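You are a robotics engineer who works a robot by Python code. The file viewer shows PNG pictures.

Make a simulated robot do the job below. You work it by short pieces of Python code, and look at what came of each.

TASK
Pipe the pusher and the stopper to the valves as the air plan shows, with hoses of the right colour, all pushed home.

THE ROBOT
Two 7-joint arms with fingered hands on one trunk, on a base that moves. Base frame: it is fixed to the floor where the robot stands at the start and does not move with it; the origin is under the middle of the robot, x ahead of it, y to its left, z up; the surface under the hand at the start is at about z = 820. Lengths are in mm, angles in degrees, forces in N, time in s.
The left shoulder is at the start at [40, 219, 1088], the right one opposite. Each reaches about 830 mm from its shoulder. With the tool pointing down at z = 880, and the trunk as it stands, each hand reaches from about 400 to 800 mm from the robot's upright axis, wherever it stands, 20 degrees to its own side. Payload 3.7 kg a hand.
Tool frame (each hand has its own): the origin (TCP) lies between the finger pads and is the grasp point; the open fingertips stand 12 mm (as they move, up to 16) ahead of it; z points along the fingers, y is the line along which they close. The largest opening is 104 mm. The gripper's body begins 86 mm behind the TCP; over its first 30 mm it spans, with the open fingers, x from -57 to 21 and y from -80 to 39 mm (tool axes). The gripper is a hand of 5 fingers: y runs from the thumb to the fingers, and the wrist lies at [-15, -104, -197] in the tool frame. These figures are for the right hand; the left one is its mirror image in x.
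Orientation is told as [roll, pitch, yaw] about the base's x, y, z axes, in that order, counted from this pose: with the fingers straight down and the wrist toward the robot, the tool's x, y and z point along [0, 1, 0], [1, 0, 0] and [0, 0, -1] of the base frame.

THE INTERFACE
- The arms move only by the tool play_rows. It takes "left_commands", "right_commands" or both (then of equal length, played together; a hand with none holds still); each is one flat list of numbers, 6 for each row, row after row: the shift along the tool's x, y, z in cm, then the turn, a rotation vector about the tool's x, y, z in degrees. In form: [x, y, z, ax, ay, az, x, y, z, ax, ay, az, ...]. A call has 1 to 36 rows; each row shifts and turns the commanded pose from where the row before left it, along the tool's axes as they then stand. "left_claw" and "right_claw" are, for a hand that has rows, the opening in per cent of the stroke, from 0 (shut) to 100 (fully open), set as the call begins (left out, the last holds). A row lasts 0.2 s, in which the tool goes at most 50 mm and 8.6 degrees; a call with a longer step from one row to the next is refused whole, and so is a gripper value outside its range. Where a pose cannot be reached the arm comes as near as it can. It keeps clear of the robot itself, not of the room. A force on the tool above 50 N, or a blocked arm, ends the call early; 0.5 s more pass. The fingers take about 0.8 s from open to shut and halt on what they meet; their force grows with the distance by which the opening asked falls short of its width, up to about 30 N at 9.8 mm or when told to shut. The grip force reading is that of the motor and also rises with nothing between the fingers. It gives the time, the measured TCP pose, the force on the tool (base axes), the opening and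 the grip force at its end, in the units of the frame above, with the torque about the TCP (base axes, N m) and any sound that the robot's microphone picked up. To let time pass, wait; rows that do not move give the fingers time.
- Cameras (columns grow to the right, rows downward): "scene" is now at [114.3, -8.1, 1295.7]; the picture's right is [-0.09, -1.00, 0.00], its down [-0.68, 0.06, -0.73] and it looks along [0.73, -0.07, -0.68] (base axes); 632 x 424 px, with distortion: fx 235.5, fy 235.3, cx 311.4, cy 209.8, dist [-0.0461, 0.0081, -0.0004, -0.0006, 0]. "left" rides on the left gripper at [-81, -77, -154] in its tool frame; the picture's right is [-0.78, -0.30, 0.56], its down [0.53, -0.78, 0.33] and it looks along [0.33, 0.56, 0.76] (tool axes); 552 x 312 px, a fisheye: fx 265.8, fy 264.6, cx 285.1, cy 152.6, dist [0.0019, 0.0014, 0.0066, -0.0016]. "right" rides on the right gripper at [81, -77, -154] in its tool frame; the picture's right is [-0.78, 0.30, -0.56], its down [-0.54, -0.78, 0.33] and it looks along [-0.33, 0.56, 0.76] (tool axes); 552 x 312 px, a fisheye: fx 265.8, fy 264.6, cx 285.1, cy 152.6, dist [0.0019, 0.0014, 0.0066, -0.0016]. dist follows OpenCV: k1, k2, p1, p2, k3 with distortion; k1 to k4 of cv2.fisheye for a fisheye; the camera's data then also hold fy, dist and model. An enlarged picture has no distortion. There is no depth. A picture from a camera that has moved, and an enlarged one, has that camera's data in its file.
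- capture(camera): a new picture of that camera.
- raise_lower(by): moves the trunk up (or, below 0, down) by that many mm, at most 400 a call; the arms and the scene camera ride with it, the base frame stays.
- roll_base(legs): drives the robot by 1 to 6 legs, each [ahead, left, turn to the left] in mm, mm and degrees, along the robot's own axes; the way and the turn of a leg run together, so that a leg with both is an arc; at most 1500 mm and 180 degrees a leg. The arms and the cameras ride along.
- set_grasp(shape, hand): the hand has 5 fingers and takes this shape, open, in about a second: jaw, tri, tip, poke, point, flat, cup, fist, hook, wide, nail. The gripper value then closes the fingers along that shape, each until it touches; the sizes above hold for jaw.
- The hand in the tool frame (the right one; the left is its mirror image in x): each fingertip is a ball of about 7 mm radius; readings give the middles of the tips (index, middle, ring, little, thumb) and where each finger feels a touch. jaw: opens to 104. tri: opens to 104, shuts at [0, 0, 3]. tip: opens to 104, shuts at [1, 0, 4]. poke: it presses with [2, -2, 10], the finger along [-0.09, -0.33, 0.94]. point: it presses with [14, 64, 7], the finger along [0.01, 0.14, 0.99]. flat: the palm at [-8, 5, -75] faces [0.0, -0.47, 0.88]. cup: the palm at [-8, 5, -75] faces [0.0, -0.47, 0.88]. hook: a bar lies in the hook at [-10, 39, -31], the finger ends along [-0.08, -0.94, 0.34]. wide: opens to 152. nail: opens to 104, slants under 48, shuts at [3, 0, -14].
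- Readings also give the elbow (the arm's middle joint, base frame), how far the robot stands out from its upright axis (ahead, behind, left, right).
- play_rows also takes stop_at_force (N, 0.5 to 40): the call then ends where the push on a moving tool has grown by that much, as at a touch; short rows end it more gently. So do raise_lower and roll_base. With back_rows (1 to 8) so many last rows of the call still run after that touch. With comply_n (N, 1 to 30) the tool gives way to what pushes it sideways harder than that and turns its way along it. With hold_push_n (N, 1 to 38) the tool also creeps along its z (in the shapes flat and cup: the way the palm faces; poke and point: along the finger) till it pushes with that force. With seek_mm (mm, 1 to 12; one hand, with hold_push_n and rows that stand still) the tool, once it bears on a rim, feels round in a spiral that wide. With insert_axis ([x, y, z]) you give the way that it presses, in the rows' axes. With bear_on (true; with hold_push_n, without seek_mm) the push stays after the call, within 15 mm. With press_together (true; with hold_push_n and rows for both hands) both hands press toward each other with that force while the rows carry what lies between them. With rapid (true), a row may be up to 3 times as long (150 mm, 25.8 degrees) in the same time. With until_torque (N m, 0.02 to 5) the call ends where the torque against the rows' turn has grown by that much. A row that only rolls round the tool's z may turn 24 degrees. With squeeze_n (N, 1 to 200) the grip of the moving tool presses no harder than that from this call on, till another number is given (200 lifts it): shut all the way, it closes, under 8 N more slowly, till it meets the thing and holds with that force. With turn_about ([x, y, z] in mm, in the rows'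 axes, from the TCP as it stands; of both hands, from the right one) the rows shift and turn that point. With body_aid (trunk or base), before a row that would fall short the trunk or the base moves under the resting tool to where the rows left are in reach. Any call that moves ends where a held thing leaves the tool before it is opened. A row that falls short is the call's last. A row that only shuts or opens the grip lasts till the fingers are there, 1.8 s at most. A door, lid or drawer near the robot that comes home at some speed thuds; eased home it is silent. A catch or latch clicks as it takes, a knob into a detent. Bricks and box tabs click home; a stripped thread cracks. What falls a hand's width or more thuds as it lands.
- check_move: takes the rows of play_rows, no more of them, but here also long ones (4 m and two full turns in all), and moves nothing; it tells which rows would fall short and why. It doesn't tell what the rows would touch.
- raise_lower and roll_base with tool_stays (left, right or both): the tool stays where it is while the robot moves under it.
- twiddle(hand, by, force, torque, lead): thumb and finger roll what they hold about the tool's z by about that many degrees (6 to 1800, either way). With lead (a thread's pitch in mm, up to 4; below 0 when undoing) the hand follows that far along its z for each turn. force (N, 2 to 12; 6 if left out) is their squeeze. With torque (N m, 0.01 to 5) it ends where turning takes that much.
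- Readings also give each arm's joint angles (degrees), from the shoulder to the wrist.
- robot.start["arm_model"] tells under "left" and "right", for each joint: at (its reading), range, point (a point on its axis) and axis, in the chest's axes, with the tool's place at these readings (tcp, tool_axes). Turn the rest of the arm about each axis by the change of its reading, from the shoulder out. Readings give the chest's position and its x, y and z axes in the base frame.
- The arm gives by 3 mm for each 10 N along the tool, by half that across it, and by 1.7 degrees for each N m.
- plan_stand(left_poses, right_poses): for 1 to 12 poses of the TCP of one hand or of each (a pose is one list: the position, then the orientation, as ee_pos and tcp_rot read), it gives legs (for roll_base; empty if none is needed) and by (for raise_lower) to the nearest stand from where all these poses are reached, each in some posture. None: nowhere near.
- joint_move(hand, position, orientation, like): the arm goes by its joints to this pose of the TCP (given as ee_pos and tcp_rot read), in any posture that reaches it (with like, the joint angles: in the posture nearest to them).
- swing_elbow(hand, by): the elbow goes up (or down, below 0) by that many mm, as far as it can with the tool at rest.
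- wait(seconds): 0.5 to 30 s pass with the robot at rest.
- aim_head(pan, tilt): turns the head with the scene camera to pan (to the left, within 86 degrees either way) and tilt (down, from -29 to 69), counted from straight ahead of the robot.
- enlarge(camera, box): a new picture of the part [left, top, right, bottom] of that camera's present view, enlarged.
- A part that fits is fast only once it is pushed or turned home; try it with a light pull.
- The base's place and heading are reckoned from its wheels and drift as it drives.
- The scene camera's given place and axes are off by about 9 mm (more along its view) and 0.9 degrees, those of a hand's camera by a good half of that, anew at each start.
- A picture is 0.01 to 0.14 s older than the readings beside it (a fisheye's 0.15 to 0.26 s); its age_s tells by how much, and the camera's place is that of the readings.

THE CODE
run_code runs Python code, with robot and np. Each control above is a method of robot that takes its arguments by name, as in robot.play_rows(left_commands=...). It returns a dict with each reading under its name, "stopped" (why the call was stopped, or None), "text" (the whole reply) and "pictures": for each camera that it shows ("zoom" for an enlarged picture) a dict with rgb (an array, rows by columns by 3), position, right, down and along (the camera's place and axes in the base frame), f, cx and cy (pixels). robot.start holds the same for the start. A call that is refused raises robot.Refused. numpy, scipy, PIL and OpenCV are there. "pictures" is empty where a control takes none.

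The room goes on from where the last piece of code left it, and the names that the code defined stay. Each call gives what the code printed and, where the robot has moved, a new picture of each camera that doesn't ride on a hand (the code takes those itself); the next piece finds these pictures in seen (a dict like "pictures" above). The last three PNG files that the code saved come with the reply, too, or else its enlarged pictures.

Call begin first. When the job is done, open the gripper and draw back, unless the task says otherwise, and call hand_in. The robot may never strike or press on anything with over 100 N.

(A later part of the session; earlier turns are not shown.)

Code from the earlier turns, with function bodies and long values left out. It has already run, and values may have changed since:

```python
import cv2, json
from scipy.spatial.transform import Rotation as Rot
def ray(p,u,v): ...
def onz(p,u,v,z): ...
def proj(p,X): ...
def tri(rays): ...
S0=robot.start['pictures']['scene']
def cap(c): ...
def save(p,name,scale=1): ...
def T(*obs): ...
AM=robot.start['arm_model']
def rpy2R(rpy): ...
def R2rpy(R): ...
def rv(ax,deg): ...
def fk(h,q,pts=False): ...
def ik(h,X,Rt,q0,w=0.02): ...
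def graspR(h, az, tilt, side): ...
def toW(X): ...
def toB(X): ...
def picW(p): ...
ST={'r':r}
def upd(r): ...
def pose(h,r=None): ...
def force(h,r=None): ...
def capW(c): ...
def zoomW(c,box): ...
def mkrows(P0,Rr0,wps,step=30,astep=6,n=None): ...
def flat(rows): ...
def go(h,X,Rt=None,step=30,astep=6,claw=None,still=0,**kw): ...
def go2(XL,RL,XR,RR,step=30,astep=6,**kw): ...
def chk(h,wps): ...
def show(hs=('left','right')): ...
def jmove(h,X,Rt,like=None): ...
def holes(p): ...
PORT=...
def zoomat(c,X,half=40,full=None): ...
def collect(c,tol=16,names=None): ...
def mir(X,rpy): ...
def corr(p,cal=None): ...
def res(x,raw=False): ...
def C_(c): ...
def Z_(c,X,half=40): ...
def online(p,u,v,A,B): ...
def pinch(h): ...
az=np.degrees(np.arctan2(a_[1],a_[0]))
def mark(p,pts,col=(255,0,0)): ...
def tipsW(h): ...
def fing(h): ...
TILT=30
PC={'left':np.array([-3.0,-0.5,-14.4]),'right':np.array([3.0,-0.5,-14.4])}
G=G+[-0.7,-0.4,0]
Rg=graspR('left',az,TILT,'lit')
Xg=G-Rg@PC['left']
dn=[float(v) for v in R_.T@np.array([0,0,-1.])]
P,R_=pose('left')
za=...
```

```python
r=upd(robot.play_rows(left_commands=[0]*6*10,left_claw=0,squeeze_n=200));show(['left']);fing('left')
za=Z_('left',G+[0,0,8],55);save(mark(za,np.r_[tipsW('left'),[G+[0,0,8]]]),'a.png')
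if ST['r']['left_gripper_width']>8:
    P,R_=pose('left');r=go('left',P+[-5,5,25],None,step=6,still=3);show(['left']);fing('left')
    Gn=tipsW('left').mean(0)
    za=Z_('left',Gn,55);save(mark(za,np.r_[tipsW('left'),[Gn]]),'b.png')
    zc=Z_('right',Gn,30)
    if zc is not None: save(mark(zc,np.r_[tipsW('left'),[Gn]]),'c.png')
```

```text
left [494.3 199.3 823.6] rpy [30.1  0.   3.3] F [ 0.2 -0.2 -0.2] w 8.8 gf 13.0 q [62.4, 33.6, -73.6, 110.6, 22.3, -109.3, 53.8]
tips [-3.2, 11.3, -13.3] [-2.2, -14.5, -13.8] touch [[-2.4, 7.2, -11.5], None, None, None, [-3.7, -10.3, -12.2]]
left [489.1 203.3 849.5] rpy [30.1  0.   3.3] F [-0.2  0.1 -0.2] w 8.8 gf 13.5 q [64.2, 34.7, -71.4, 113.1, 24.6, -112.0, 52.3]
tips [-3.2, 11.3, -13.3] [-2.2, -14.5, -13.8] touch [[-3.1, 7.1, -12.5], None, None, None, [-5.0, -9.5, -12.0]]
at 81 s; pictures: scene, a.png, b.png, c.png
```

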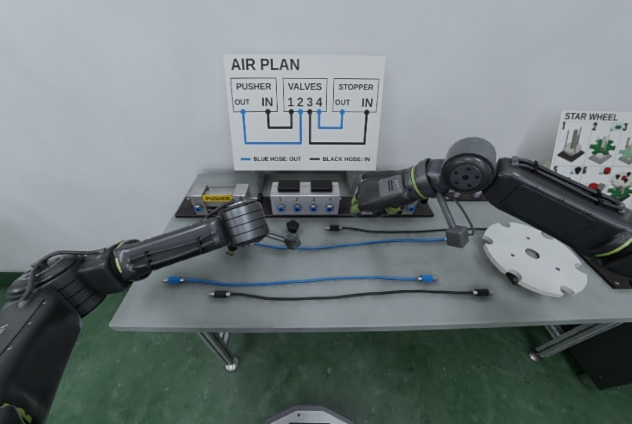

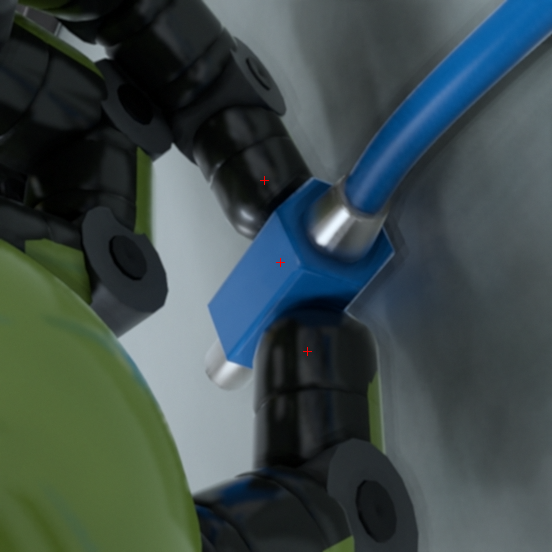

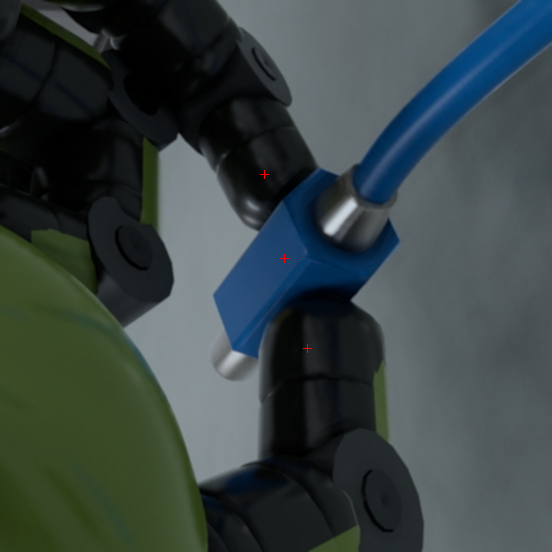

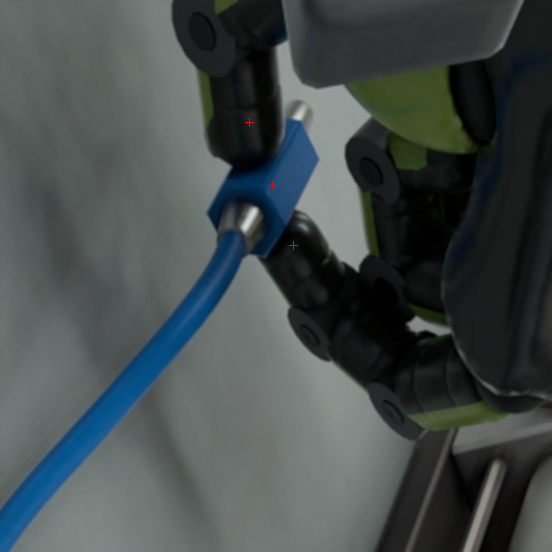

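```python
AZ=1.3;NA=np.array([np.cos(np.radians(AZ)),np.sin(np.radians(AZ)),0]);TA=np.array([-NA[1],NA[0],0]);UP=np.array([0,0,1.])
def tcp_for(h,Gp,Rg): return np.array(Gp,float)-Rg@PC[h]
R1=graspR('left',70,TILT,'lit');R2=graspR('left',AZ,TILT,'lit')
go('left',tcp_for('left',(465,290,870),R1),R1,step=15,astep=4)
go('left',tcp_for('left',PORT['pO']-NA*70+UP*5,R2),R2,step=15,astep=4,still=2)
show(['left']);fing('left')
print(chk('right',[((520,20,920),graspR('right',20,TILT,'lit'))]))
L=C_('left');save(L,'a.png',1.5)
```

```text
left [539.  321.5 854.7] rpy [ 29.7   0.4 -88.2] F [-0.2 -0.1 -0.1] w 8.9 gf 13.1 q [64.2, 67.6, -65.8, 90.3, 110.1, -53.6, -87.6]
tips [-3.2, 11.3, -13.3] [-2.2, -14.5, -13.8] touch [[-3.3, 7.0, -12.0], None, None, None, [-2.9, -9.9, -11.9]]
every row is in reach
right fingertips at the last pose, as now bent (base frame): [[663.0, 228.0, 916.0], [647.0, 202.0, 965.0], [657.0, 198.0, 980.0], [664.0, 197.0, 992.0], [665.0, 181.0, 918.0]]
at 87 s; pictures: scene, a.png
```

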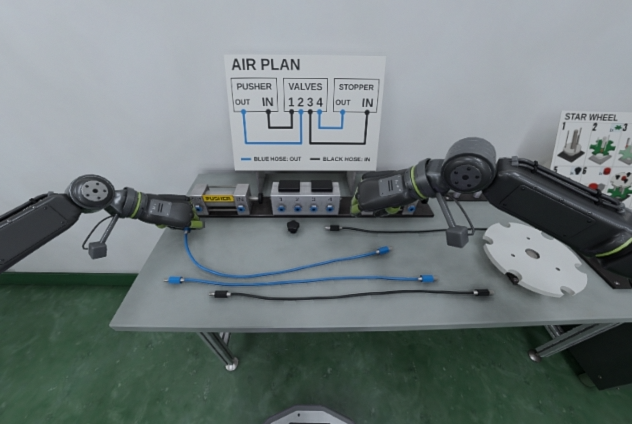

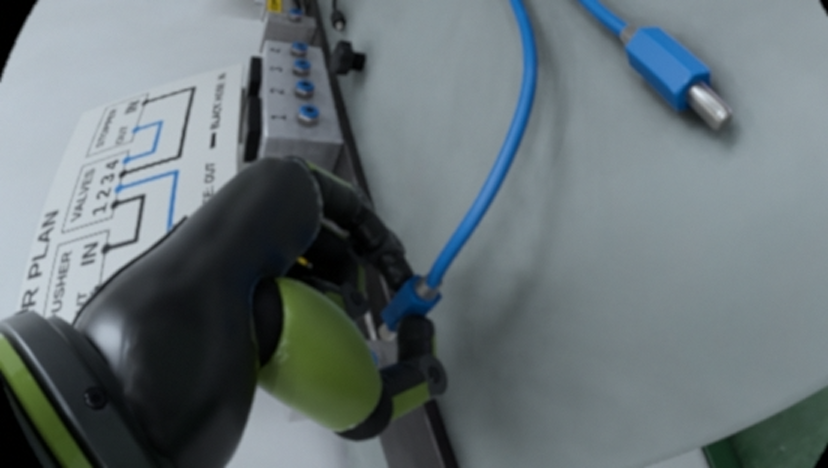

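```python
go('right',(500,10,930),graspR('right',22,35,'lit'),still=2)
upd(robot.wait(seconds=0.5))
Gn=tipsW('left').mean(0)
za=Z_('left',Gn+NA*10,50);zc=Z_('right',Gn+NA*25,26)
def grid(im,step=50):
    im=np.ascontiguousarray(im).copy()
    for k in range(0,max(im.shape[:2]),step):
        cv2.line(im,(k,0),(k,6),(255,255,0),1);cv2.line(im,(0,k),(6,k),(255,255,0),1)
    return im
save(mark(za,[PORT['pO']]),'a.png');save(mark(zc,[PORT['pO']]),'c.png');save(C_('right'),'b.png',1.5)
```

```text
at 90 s; pictures: scene, a.png, c.png, b.png
```

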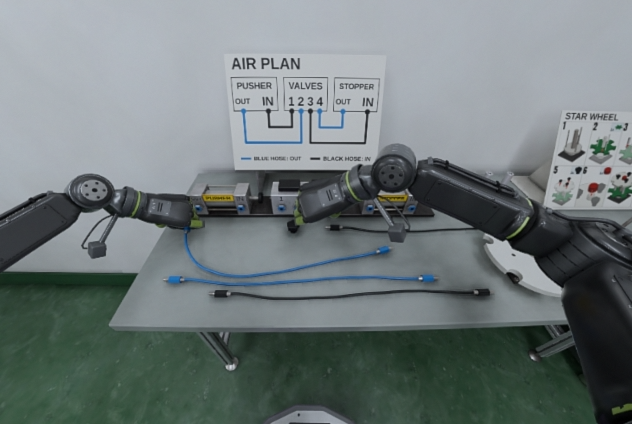

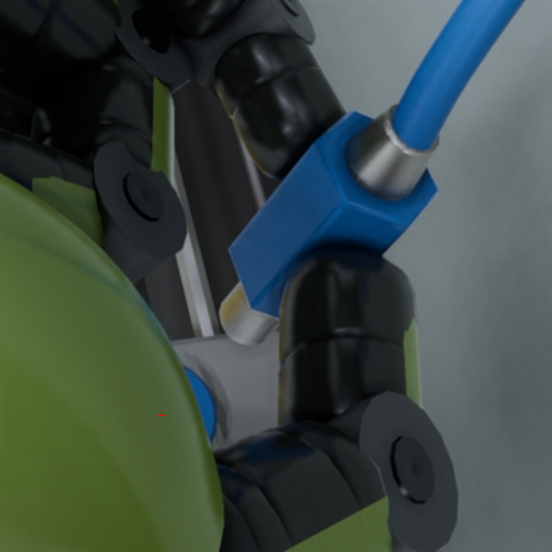

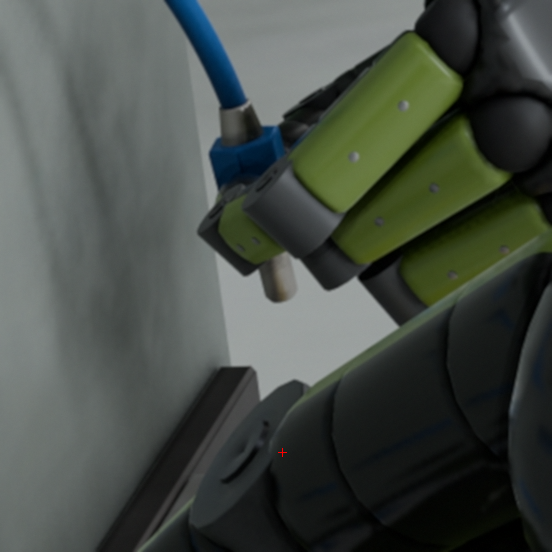

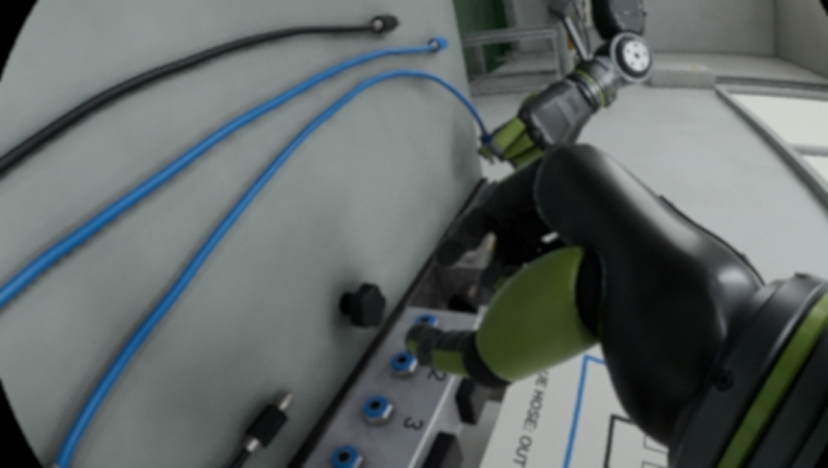

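```python
def plugdraw(p,A,a,im=None,col=(255,0,0)):
    im=np.ascontiguousarray(p['rgb']).copy() if im is None else im
    a=a/np.linalg.norm(a);u=np.cross(a,UP);u/=np.linalg.norm(u);w=np.cross(u,a)
    th=np.linspace(0,2*np.pi,25)
    for s_,rad in [(0,2.8),(1.5,3.8),(14,8),(41,8),(48.5,3.7)]:
        pts=A-a*s_+rad*(np.outer(np.cos(th),u)+np.outer(np.sin(th),w))
        cv2.polylines(im,[np.round(proj(p,pts)*8).astype(np.int32)],True,col,1,cv2.LINE_AA,3)
    return im
def azel(a): a=a/np.linalg.norm(a);return round(float(np.degrees(np.arctan2(a[1],a[0]))),1),round(float(np.degrees(np.arcsin(a[2]))),1)
INH={}
def measure(h,obsA,obsB):
    A,e1=T(*obsA);B,e2=T(*obsB);a=(A-B)/np.linalg.norm(A-B)
    P,R=pose(h);INH[h]=(R.T@(A-P),R.T@a)
    print('tip',A,e1,'rear',B,e2,'len',round(np.linalg.norm(A-B),1),'az,el',azel(a),'in hand',INH[h][0],np.round(INH[h][1]*100))
    return A,a
A,a=measure('left',[(za,243,319),(zc,283,297)],[(za,412,129),(zc,234,106)])
save(np.hstack([plugdraw(za,A,a),plugdraw(zc,A,a)]),'a.png')
```

```text
tip [558.4 324.  865.7] [1.5 1.5] rear [511.1 321.8 860.6] [1.1 1.1] len 47.6 az,el (2.7, 6.1) in hand [22.2 -1.6  0.1] [92. -2. 40.]
at 90 s; pictures: a.png
```

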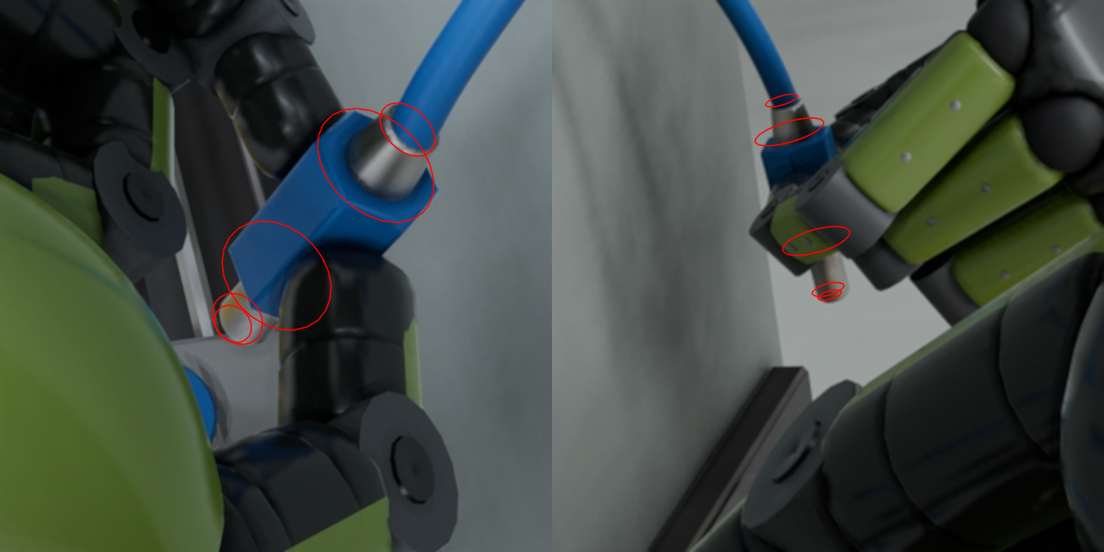

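```python
def alignR(h,axis=None):
    axis=NA if axis is None else axis
    P,R=pose(h);a=R@INH[h][1];w=np.cross(a,axis);s_=np.linalg.norm(w)
    return (Rot.from_rotvec(w/s_*np.arctan2(s_,a@axis)).as_matrix()@R) if s_>1e-9 else R
def tipgo(h,X,Rt=None,**kw):
    Rt=alignR(h) if Rt is None else Rt
    return go(h,np.array(X)-Rt@INH[h][0],Rt,**kw)
def tipnow(h):
    P,R=pose(h);return P+R@INH[h][0],R@INH[h][1]
go('right',(505,10,925),graspR('right',10,35,'lit'))
tipgo('left',PORT['pO']-NA*10,step=8,astep=2,still=2)
upd(robot.wait(seconds=0.5));show(['left']);print(tipnow('left'))
za=Z_('left',PORT['pO']-NA*22,50);zc=Z_('right',PORT['pO']-NA*18,26)
save(np.hstack([mark(za,[PORT['pO'],tipnow('left')[0]]),mark(zc,[PORT['pO'],tipnow('left')[0]])]),'a.png')
print(holes(za),holes(zc))
```

```text
left [567.7 318.9 855.7] rpy [ 24.    0.1 -89.6] F [ 0.   0.  -0.4] w 9.7 gf 13.8 q [68.7, 58.6, -65.7, 76.8, 110.8, -64.0, -89.0]
(array([588. , 320.7, 864.7]), array([1., 0., 0.]))
[] []
at 94 s; pictures: scene, a.png
```

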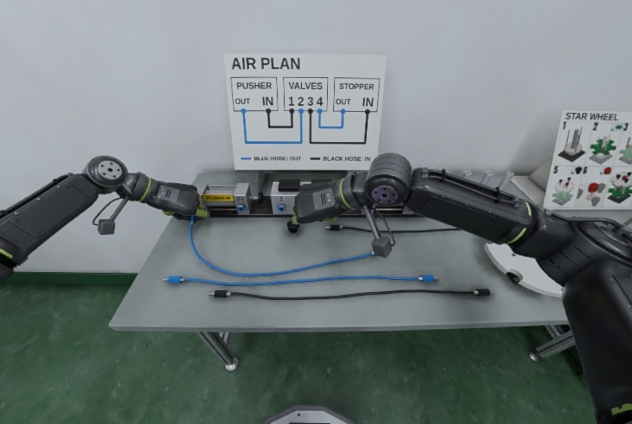

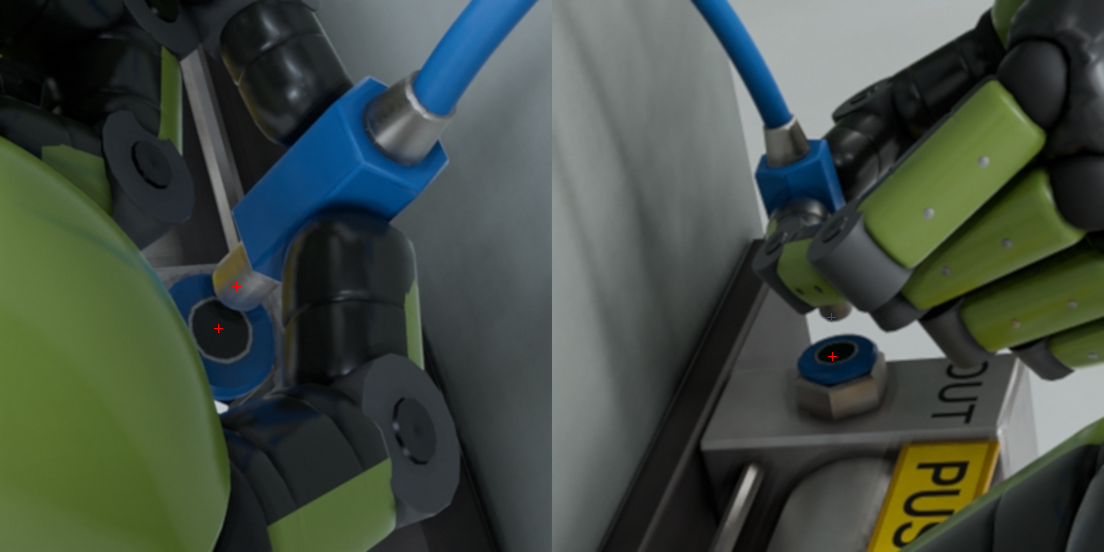

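```python
A,a=measure('left',[(za,240,288),(zc,284,316)],[(za,434,96),(zc,227,124)])
Pp,e=T((za,220,329),(zc,283,353));print(Pp,e,A-Pp)
fing('left')
upd(robot.wait(seconds=3))
za2=Z_('left',PORT['pO']-NA*22,50)
save(np.hstack([plugdraw(za,A,a),plugdraw(za2,A,a)]),'a.png')
```

```text
tip [587.9 321.2 865.1] [0.7 0.7] rear [540.3 319.8 860.7] [0.3 0.3] len 47.8 az,el (1.7, 5.3) in hand [22.2 -2.1 -0.4] [95. -2. 32.]
[598.3 322.5 863.3] [0.3 0.3] [-10.5  -1.3   1.8]
tips [-3.0, 10.7, -14.4] [-3.5, -14.5, -15.1] touch [[-2.3, 6.7, -10.1], None, None, None, [-2.9, -8.8, -12.0]]
at 97 s; pictures: scene, a.png
```

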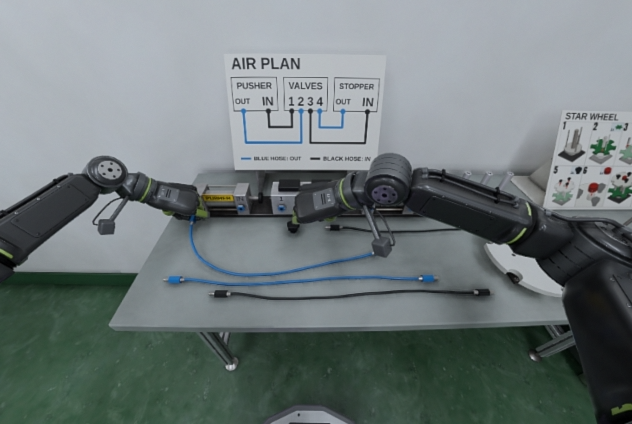

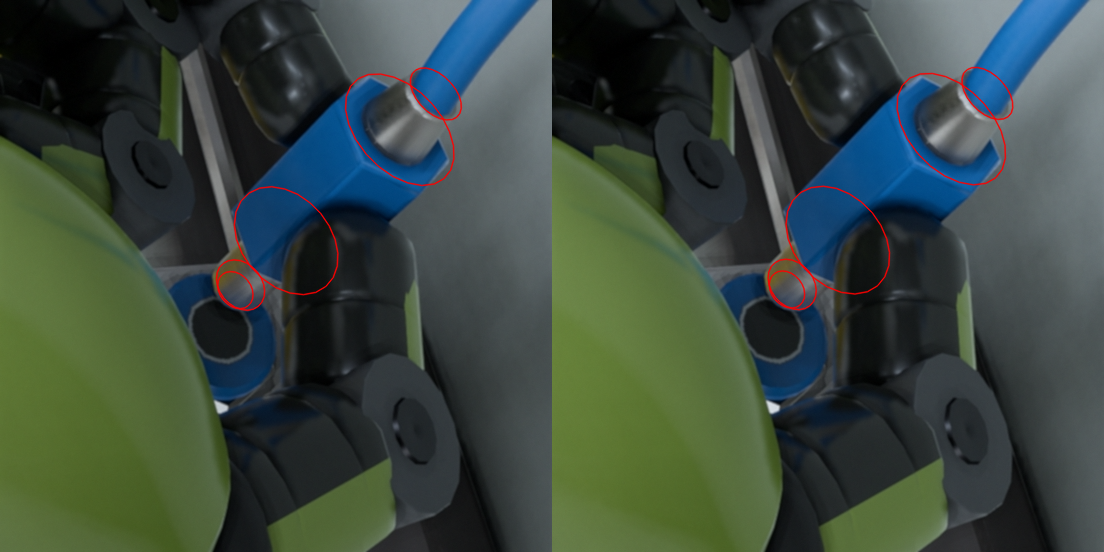

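```python
def ony(p,u,v,y):
    o,d=ray(p,u,v);return o+d*(y-o[1])/d[1]
for uv in [(345,329),(423,368),(503,380)]: print([ony(zc,*uv,y) for y in (300,285)])
print('cap top front',ony(zc,450,440,309),'cap bottom',ony(zc,152,450,309))
def pinchW(h): return tipsW(h).mean(0)
def pgo(h,Gp,Rt,**kw):
    return go(h,np.array(Gp)-Rt@pinch(h),Rt,**kw)
Gc=pinchW('left');print(Gc)
pgo('left',Gc+[0,1.3,-1.8],graspR('left',AZ-0.5,35,'lit'),step=8,astep=2,still=2)
upd(robot.wait(seconds=0.5));show(['left']);print(pinchW('left'))
za=Z_('left',PORT['pO']-NA*22,50);zc=Z_('right',PORT['pO']-NA*18,26)
save(np.hstack([mark(za,[PORT['pO']]),mark(zc,[PORT['pO']])]),'a.png')
```

```text
[array([580.9, 300. , 885.3]), array([572.6, 285. , 889.5])]
[array([591.6, 300. , 901. ]), array([582.9, 285. , 904.6])]
[array([595.6, 300. , 917.7]), array([586.8, 285. , 920.7])]
cap top front [615.7 309.  902.8] cap bottom [614.9 309.  831.6]
[558.7 320.9 867.9]
left [570.7 319.6 855.5] rpy [ 34.7  -0.3 -89.4] F [-0.3 -0.  -0.4] w 9.7 gf 14.0 q [64.5, 64.1, -65.5, 85.1, 111.6, -51.3, -94.4]
[559.6 321.4 865.8]
at 99 s; pictures: scene, a.png
```

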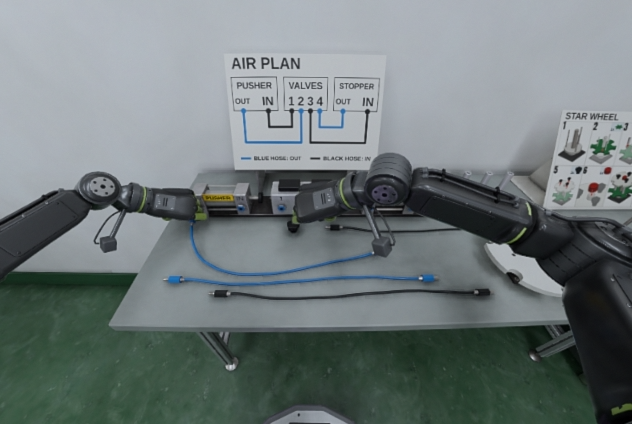

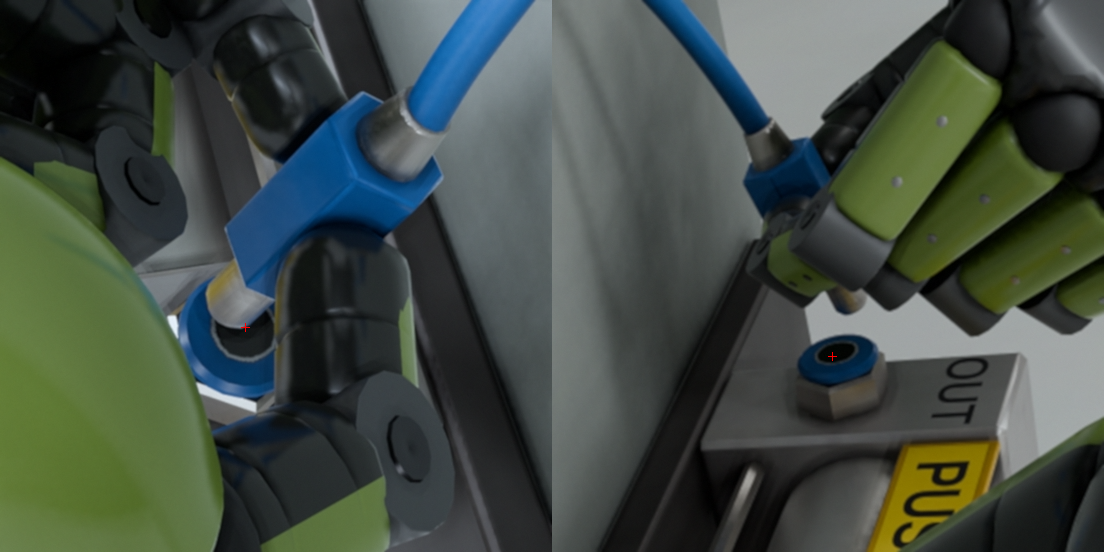

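```python
Rt=graspR('left',AZ-0.4,20,'lit')
tipgo('left',Pp-NA*7,Rt,step=5,astep=2,still=2)
upd(robot.wait(seconds=0.5));show(['left']);print(tipnow('left'),azel(tipnow('left')[1]));fing('left')
za=Z_('left',PORT['pO']-NA*22,50);zc=Z_('right',PORT['pO']-NA*18,26)
save(np.hstack([plugdraw(za,*tipnow('left')),plugdraw(zc,*tipnow('left'))]),'a.png')
save(np.hstack([za['rgb'],zc['rgb']]),'b.png')
```

```text
left [570.6 319.1 856. ] rpy [ 20.    0.2 -88.9] F [ 0.  -0.  -0.1] w 9.1 gf 13.1 q [71.4, 56.3, -67.6, 72.8, 111.3, -67.7, -87.2]
(array([591.4, 321.6, 864. ]), array([1., 0., 0.])) (2.4, 1.3)
tips [-6.3, 10.8, -14.2] [-3.8, -13.9, -15.1] touch [[-5.6, 5.9, -10.6], None, None, None, [-3.4, -8.7, -10.1]]
at 101 s; pictures: scene, a.png, b.png
```

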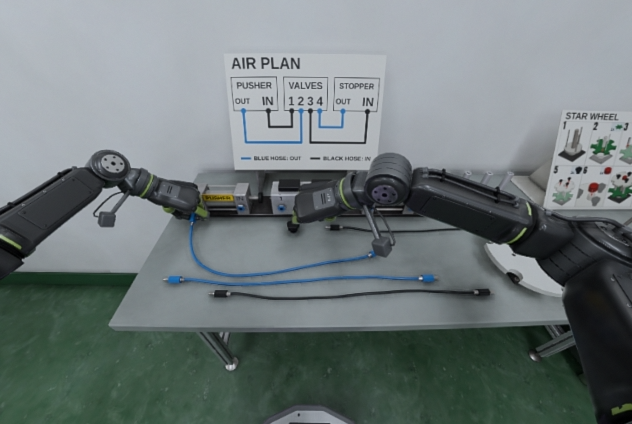

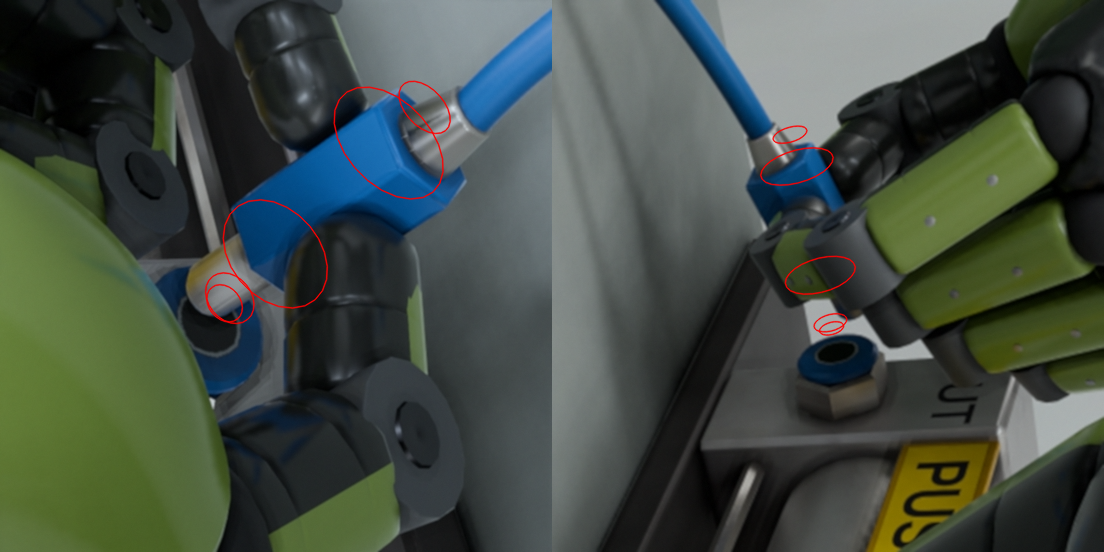

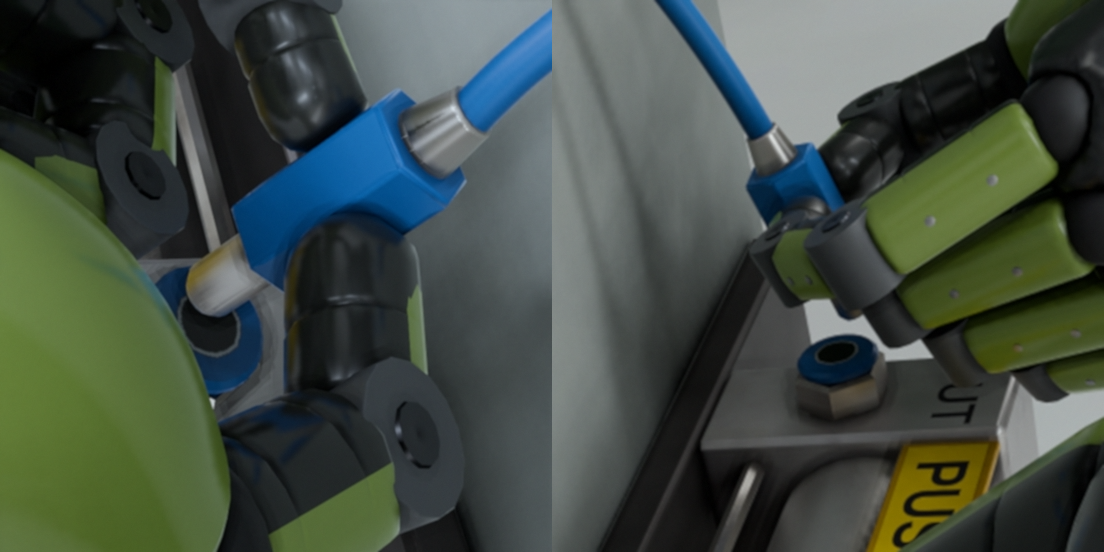

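```python
A,a=measure('left',[(za,211,293),(zc,298,311)],[(za,471,110),(zc,210,132)])
Pp,e=T((za,209,326),(zc,283,353));print(Pp,e,A-Pp,pinchW('left'))
save(np.hstack([plugdraw(za,A,a),plugdraw(zc,A,a)]),'a.png')
```

```text
tip [587.4 321.9 868.7] [0.3 0.3] rear [542.  320.2 856.6] [0.1 0.1] len 47.0 az,el (2.2, 14.9) in hand [20.2 -2.6 -6.2] [100.  -2.   9.]
[598.  322.1 863.4] [0.4 0.4] [-10.6  -0.2   5.3] [560.9 320.4 868. ]
at 101 s; pictures: a.png
```

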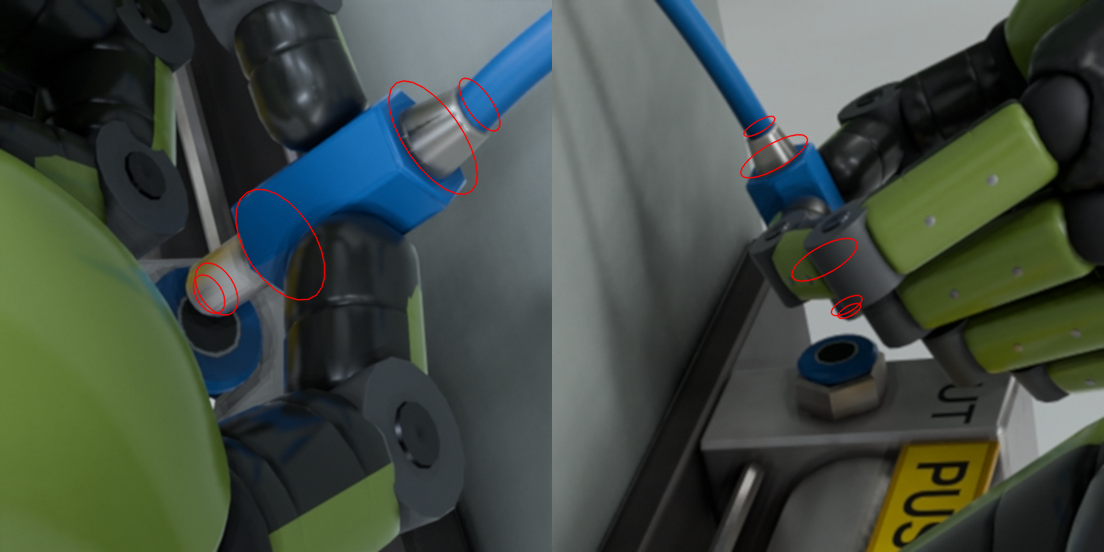

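```python
def look(h,port,half=50,oh=26,name='a.png'):
    global za,zc
    o='right' if h=='left' else 'left'
    za=Z_(h,PORT[port]-NA*20,half);zc=Z_(o,PORT[port]-NA*18,oh)
    ims=[z['rgb'] for z in (za,zc) if z is not None]
    save(np.hstack(ims),name)
P,R_=pose('left')
go('left',P+[6,0.2,-5.6],None,step=3,still=1)
P1,_=pose('left');print(P1-P)
r=go('left',P+[14,0.4,-5.3],None,step=1.0,stop_at_force=2.5)
show(['left']);fing('left');print(pose('left')[0]-P)
look('left','pO')
```

```text
[ 3.8 -1.1 -6.3]
STOPPED: stopped in row 7 (left hand): the force on the tool changed by as much as was asked; the commanded pose now lies on the row's line, as far along as the tool got
left [579.3 321.  853.1] rpy [ 20.3   0.2 -88.9] F [-2.7  0.2  0.7] w 8.0 gf 23.9 q [71.4, 54.4, -67.3, 69.4, 111.1, -68.2, -88.9]
tips [-2.7, 11.6, -14.3] [-6.0, -14.1, -14.2] touch [[-3.7, 5.2, -9.2], None, None, [47.7, 10.2, -38.9], [-3.5, -8.5, -9.2]]
[ 8.6  2.  -2.9]
at 104 s; pictures: scene, a.png
```

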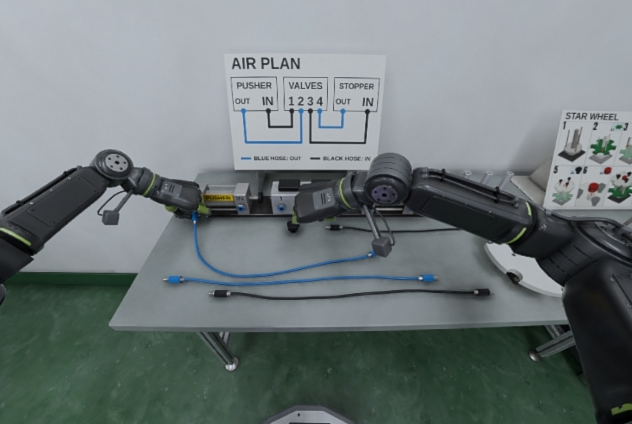

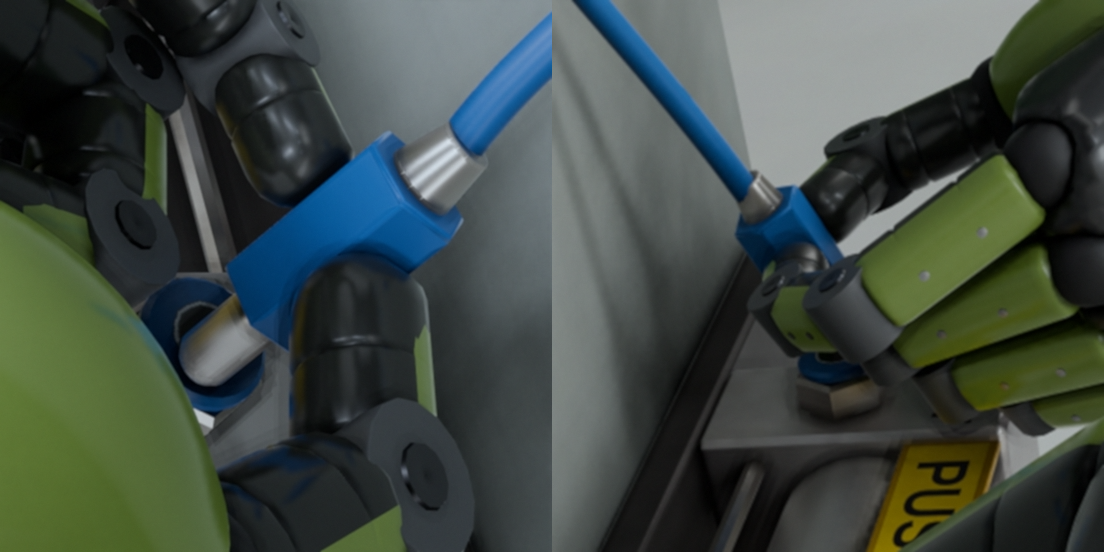

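```python
P,R_=pose('left')
go('left',P+[-25,0,0],None,step=8,squeeze_n=10)
go('right',(480,-120,970),graspR('right',0,30,'lit'))
fing('left');print(ST['r']['left_gripper_width'])
R1=graspR('left',55,20,'lit')
pgo('left',(510,270,845),R1,step=12,astep=4)
r=pgo('left',(510,270,828),R1,step=2,stop_at_force=2)
show(['left']);fing('left')
upd(robot.play_rows(left_commands=[0]*6*4,left_claw=30))
P,R_=pose('left');go('left',P+[0,0,40],None,step=10)
go('left',(470,380,980),graspR('left',25,25,'lit'),still=2)
S1=C_('scene');S0w=corr(dict(picW(S0),cam='scene'))
for n,u0,u1 in [('TL',(180,40),(225,54)),('TR',(312,42),(384,55)),('BL',(186,139),(234,169)),('BR',(306,151),(378,170))]:
    print(n,T((S0w,*u0),(S1,*u1)))
save(S1,'a.png',2)
```

```text
tips [-2.9, 11.0, -14.3] [-4.2, -14.1, -15.2] touch [[-2.3, 5.9, -9.7], None, None, None, [-2.8, -9.0, -10.5]]
10.0
STOPPED: stopped in row 8 (left hand): the force on the tool changed by as much as was asked; the commanded pose now lies on the row's line, as far along as the tool got
left [513.8 274.5 821.2] rpy [ 19.9   0.2 -34.9] F [-0.4  0.2  0.8] w 10.3 gf 5.4 q [64.6, 63.3, -74.0, 112.4, 48.4, -56.4, 15.4]
tips [-2.5, 11.2, -14.1] [-3.4, -13.0, -14.7] touch [[-1.8, 7.0, -9.4], None, None, None, [-2.3, -9.2, -10.4]]
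TL (array([ 803. ,  228.9, 1203. ]), array([1.1, 1.1]))
TR (array([ 821.5, -173.6, 1206.4]), array([0.4, 0.4]))
BL (array([692.7, 230.4, 934.6]), array([1.5, 1.5]))
BR (array([ 702.5, -186.2,  936.2]), array([1., 1.]))
at 118 s; pictures: scene, a.png
```

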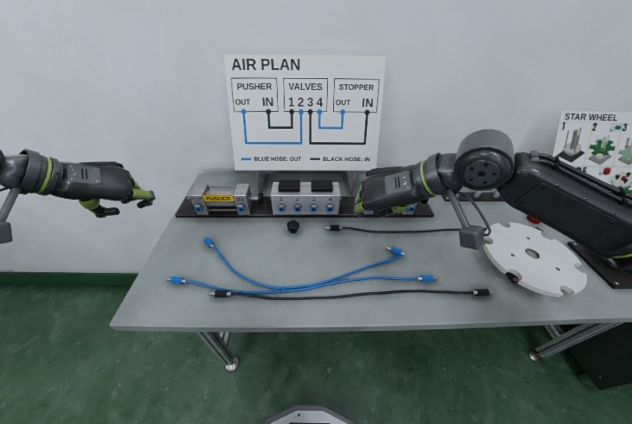

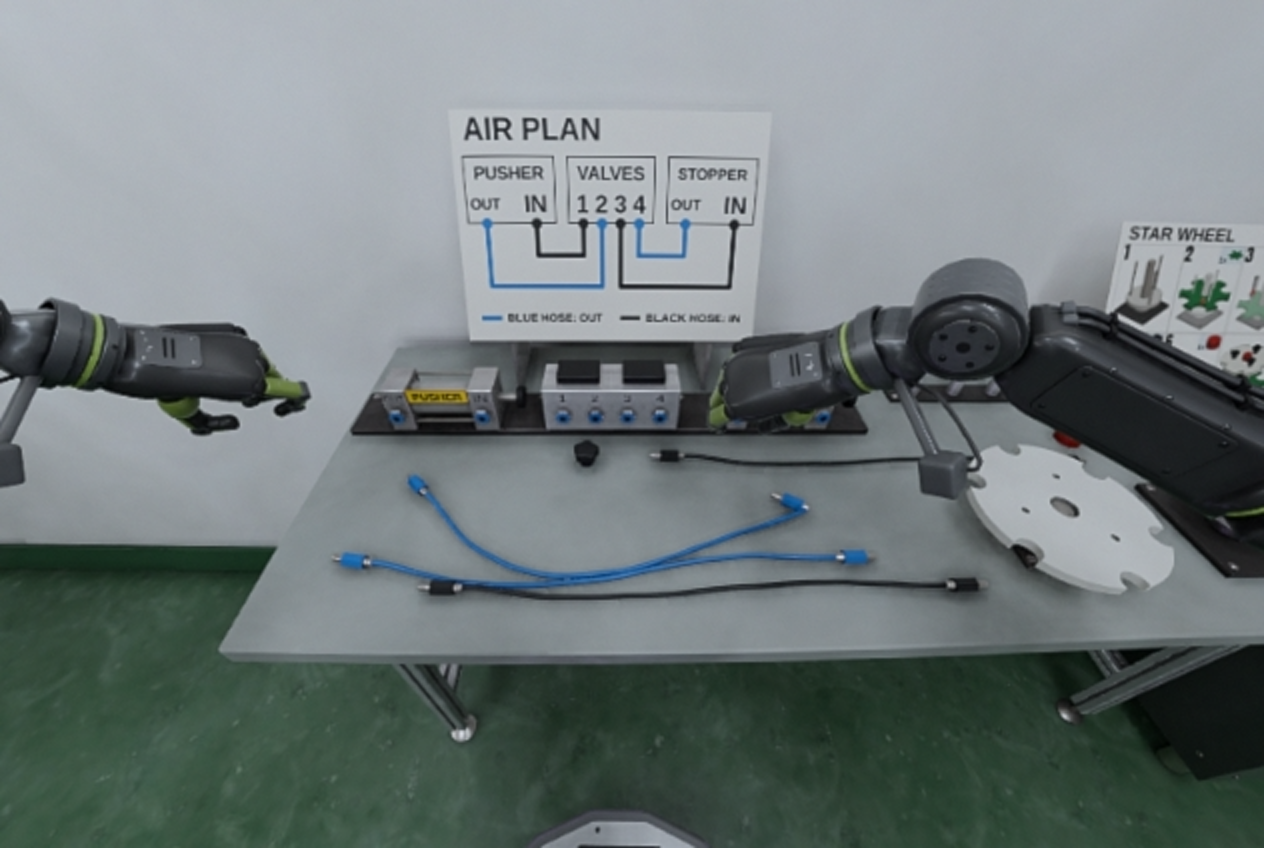

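```python
z1=corr(zoomW('scene',[365,230,425,270]));z2=corr(zoomW('scene',[180,225,300,305]))
save(z1,'a.png');save(z2,'b.png');save(C_('right'),'c.png',1.5)
```

```text
at 118 s; pictures: a.png, b.png, c.png
```

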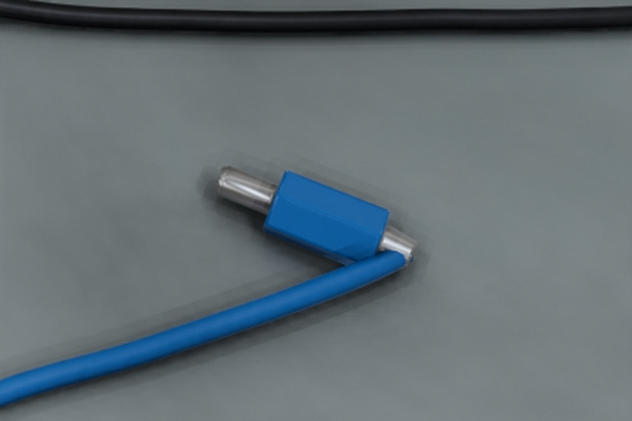

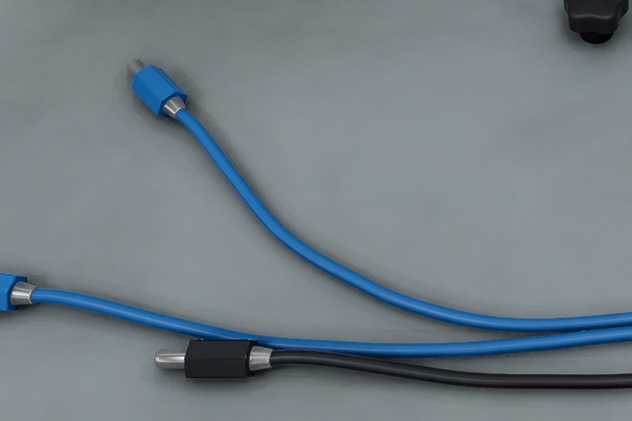

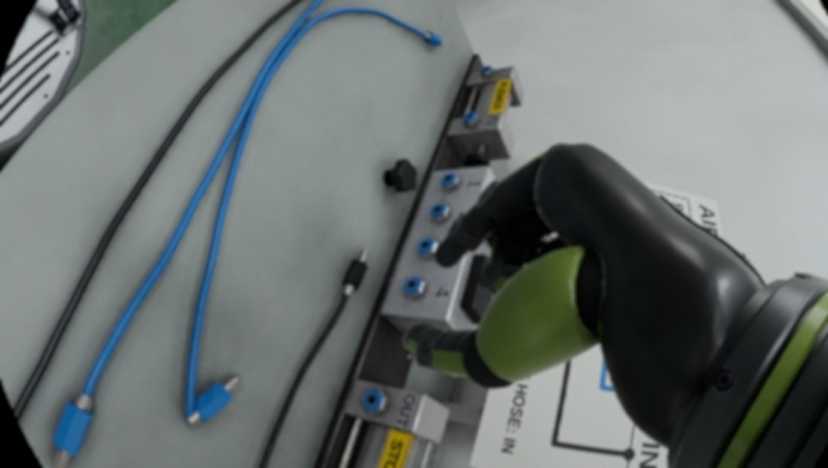

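```python
def insR(h,tilt=0,roll=0,az=None):
    az=AZ if az is None else az
    ax=[np.cos(np.radians(az)),np.sin(np.radians(az)),0]
    return rv(ax,roll if h=='right' else -roll)@graspR(h,az,tilt,'idx')
rg=np.array(AM['right']['range'])
def margin(q): return np.minimum(q-rg[:,0],rg[:,1]-q).min()
for cz in (1090,1200):
 for roll in (0,25,45):
  for X in (530,595):
    out=[]
    for Y in (-400,-280,-160,-40):
        Rt=insR('right',0,roll,0);Xt=np.array([X,Y,864.])-Rt@PC['right']-[0,0,cz]
        q,e=ik('right',Xt,Rt,np.array([80,25,-90,70,60,-95,115.]))
        out.append(f"{np.round(q).astype(int)} e{e:.0f} m{margin(q):.0f}")
    print(cz,roll,X,' | '.join(out))
```

```text
1090 0 530 [  96   48 -108   84   66  -99  126] e0 m16 | [ 102   32 -117   85   79 -100  141] e0 m15 | [ 103   13 -119   77   90 -100  149] e0 m15 | [  98   -6 -115   58   93 -105  149] e0 m10
1090 0 595 [  92   37 -103   61   63  -96  115] e0 m19 | [  95   24 -111   63   74  -99  128] e0 m16 | [  95    7 -112   53   81 -102  133] e0 m13 | [  85  -20  -91   15   57 -107  122] e0 m3
1090 25 530 [ 92  56 -97  77  81 -90 112] e0 m25 | [  96   45 -102   85   85  -90  130] e0 m25 | [  98   30 -105   84   91  -89  143] e0 m26 | [  97   11 -105   73   95  -89  151] e0 m21
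1090 25 595 [ 90  42 -94  53  80 -89 101] e0 m26 | [ 93  35 -99  63  85 -90 119] e0 m25 | [  94   21 -101   62   89  -91  130] e0 m24 | [ 92   3 -99  48  89 -93 135] e0 m22
1090 45 530 [ 86  59 -88  67  96 -87  98] e0 m28 | [ 87  53 -90  82  96 -84 118] e0 m31 | [ 88  40 -92  86  95 -81 135] e0 m34 | [ 89  24 -93  81  94 -80 147] e0 m25
1090 45 595 [ 85  42 -84  39  94 -90  86] e0 m25 | [ 87  40 -88  59  96 -86 108] e0 m29 | [ 87  30 -90  64  95 -84 123] e0 m31 | [ 87  15 -90  58  94 -83 133] e0 m32
1200 0 530 [ 75  45 -96  77  53 -94 127] e0 m21 | [  81   31 -106   78   63  -98  141] e0 m17 | [  84   13 -111   70   73  -99  150] e0 m16 | [  79   -7 -106   48   72 -104  148] e0 m11
1200 0 595 [ 73  33 -89  52  49 -90 115] e0 m25 | [ 78  21 -98  54  58 -95 127] e0 m20 | [ 77   4 -99  42  60 -99 132] e0 m16 | [ 73 -23 -84   8  45 -96 124] e13 m0
1200 25 530 [ 72  53 -86  72  71 -82 112] e0 m33 | [ 76  43 -91  80  72 -85 129] e0 m30 | [ 78  29 -95  79  74 -87 143] e0 m28 | [ 78  10 -96  68  76 -89 150] e0 m22
1200 25 595 [ 74  38 -82  46  70 -81 100] e0 m34 | [ 76  32 -89  57  72 -84 117] e0 m31 | [ 77  19 -91  55  74 -86 129] e0 m29 | [ 76   0 -89  40  71 -88 132] e0 m23
1200 45 530 [ 67  54 -77  61  89 -78  94] e0 m37 | [ 68  49 -81  76  85 -76 115] e0 m39 | [ 70  38 -83  80  81 -77 132] e0 m38 | [ 69  22 -82  75  77 -79 143] e0 m29
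1200 45 595 [ 71  35 -70  26  83 -82  79] e0 m24 | [ 71  36 -79  51  86 -79 103] e0 m36 | [ 72  27 -81  57  83 -78 119] e0 m37 | [ 72  11 -81  51  80 -78 128] e0 m34
at 118 s; pictures: none, as the robot has not moved
```

```python
for cz in (1090,1200):
 for X,Y in ((510,-270),(400,-310),(400,-200),(480,-100)):
    out=[];q=np.array([96,25,-110,90,-110,90,-60.])
    for az_ in (45,0,-30,-60,-90):
        Rt=graspR('right',az_,0,'idx');Xt=np.array([X,Y,827.])-Rt@PC['right']-[0,0,cz]
        q,e=ik('right',Xt,Rt,q)
        out.append(f"{az_}:{np.round(q).astype(int)} e{e:.0f} m{margin(q):.0f}")
    print(cz,X,Y,' | '.join(out[1:]))
 for roll in (0,25):
    out=[]
    for Y in (-320,-200,-90,-40):
        Rt=insR('right',0,roll,0);Xt=np.array([595,Y,864.])-Rt@PC['right']-[0,0,cz]
        q,e=ik('right',Xt,Rt,np.array([96,25,-110,70,-100,95,-55.]))
        out.append(f"{np.round(q).astype(int)} e{e:.0f} m{margin(q):.0f}")
    print(cz,'ins roll',roll,' | '.join(out))
print(AM['left']['range']==AM['right']['range'])
```

```text
1090 510 -270 0:[ 100   31 -121   89 -101   96  -33] e0 m19 | -30:[  99   24 -122   72  -83  101  -17] e0 m14 | -60:[  95   21 -121   55  -70  106   -1] e0 m9 | -90:[  91   22 -115   43  -59  109   18] e0 m6
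1090 400 -310 0:[ 104   48 -124  117 -106  100  -21] e0 m15 | -30:[ 104   43 -125  104  -87  100   -2] e0 m15 | -60:[ 101   43 -122   93  -73  102   15] e0 m13 | -90:[  96   47 -115   85  -62  101   34] e0 m14
1090 400 -200 0:[ 106   25 -126  112  -91   95   -8] e0 m20 | -30:[ 104   24 -124  100  -75   97    8] e0 m18 | -60:[ 100   27 -120   90  -64   98   26] e0 m17 | -90:[  94   34 -112   86  -57   96   47] e0 m19
1090 480 -100 0:[ 101    6 -122   82  -86   97  -18] e0 m18 | -30:[  98    3 -121   67  -71  103   -3] e0 m12 | -60:[  93    4 -117   54  -60  106   16] e0 m9 | -90:[  90    9 -111   51  -53  103   39] e0 m12
1090 ins roll 0 [  98   27 -115   63 -104   95  -55] e0 m20 | [  98   12 -117   57  -96   98  -47] e0 m17 | [  93   -6 -113   39  -97  104  -48] e0 m11 | [  87  -21 -105   15 -108  105  -57] e0 m2
1090 ins roll 25 [  95   38 -103   61  -93   88  -66] e0 m27 | [  96   25 -106   63  -89   88  -53] e0 m27 | [  95   10 -106   55  -86   89  -46] e0 m26 | [  94    2 -104   48  -86   91  -45] e0 m24
1200 510 -270 0:[  83   28 -116   79 -112   91  -32] e0 m24 | -30:[  82   22 -116   61  -95   96  -18] e0 m19 | -60:[  78   17 -112   41  -82  102   -5] e0 m13 | -90:[  74   13 -103   21  -75  106    8] e0 m9
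1200 400 -310 0:[  83   45 -119  108 -120   95  -19] e0 m20 | -30:[  84   40 -119   95  -99   95   -1] e0 m20 | -60:[  82   40 -115   83  -83   96   13] e0 m19 | -90:[  79   43 -109   75  -72   94   30] e0 m21
1200 400 -200 0:[  87   24 -124  103 -106   93   -6] e0 m22 | -30:[  86   23 -121   91  -89   94    9] e0 m21 | -60:[  82   25 -116   81  -76   94   24] e0 m21 | -90:[  78   31 -108   76  -68   91   42] e0 m24
1200 480 -100 0:[  83    4 -119   73 -100   95  -18] e0 m20 | -30:[  80    1 -116   55  -86  100   -4] e0 m15 | -60:[  77   -1 -111   40  -75  103   11] e0 m12 | -90:[  75    3 -104   35  -67  101   31] e0 m14
1200 ins roll 0 [  83   24 -111   55 -113   88  -53] e0 m27 | [  83    9 -112   48 -108   93  -47] e0 m22 | [  77  -13 -106   21 -112   96  -52] e0 m10 | [  75  -23 -101    8 -118   95  -56] e13 m0
1200 ins roll 25 [  80   35  -98   55 -100   79  -67] e0 m36 | [  82   23 -101   57  -99   81  -53] e0 m34 | [  81    8 -101   49  -97   83  -47] e0 m31 | [  80   -1 -100   40  -98   84  -47] e0 m22
True
at 118 s; pictures: none, as the robot has not moved
```

```python
go('left',(420,380,1060),graspR('left',25,25,'lit'))
r=jmove('left',[420,330,1040],graspR('left',0,0,'idx'),like=[110,45,-125,105,-100,105,-25])
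show(['left'])
S1=C_('scene')
z2=Z_('scene',(510,268,827),25);save(z2,'a.png')
```

```text
left [ 421.   329.5 1041.5] rpy [-0.2  0.  89.9] F [0.1 0.4 0.3] w 31.0 gf 0.1 q [136.9, 47.2, -122.4, 107.9, -84.9, 113.9, -43.7]
at 125 s; pictures: scene, a.png
```

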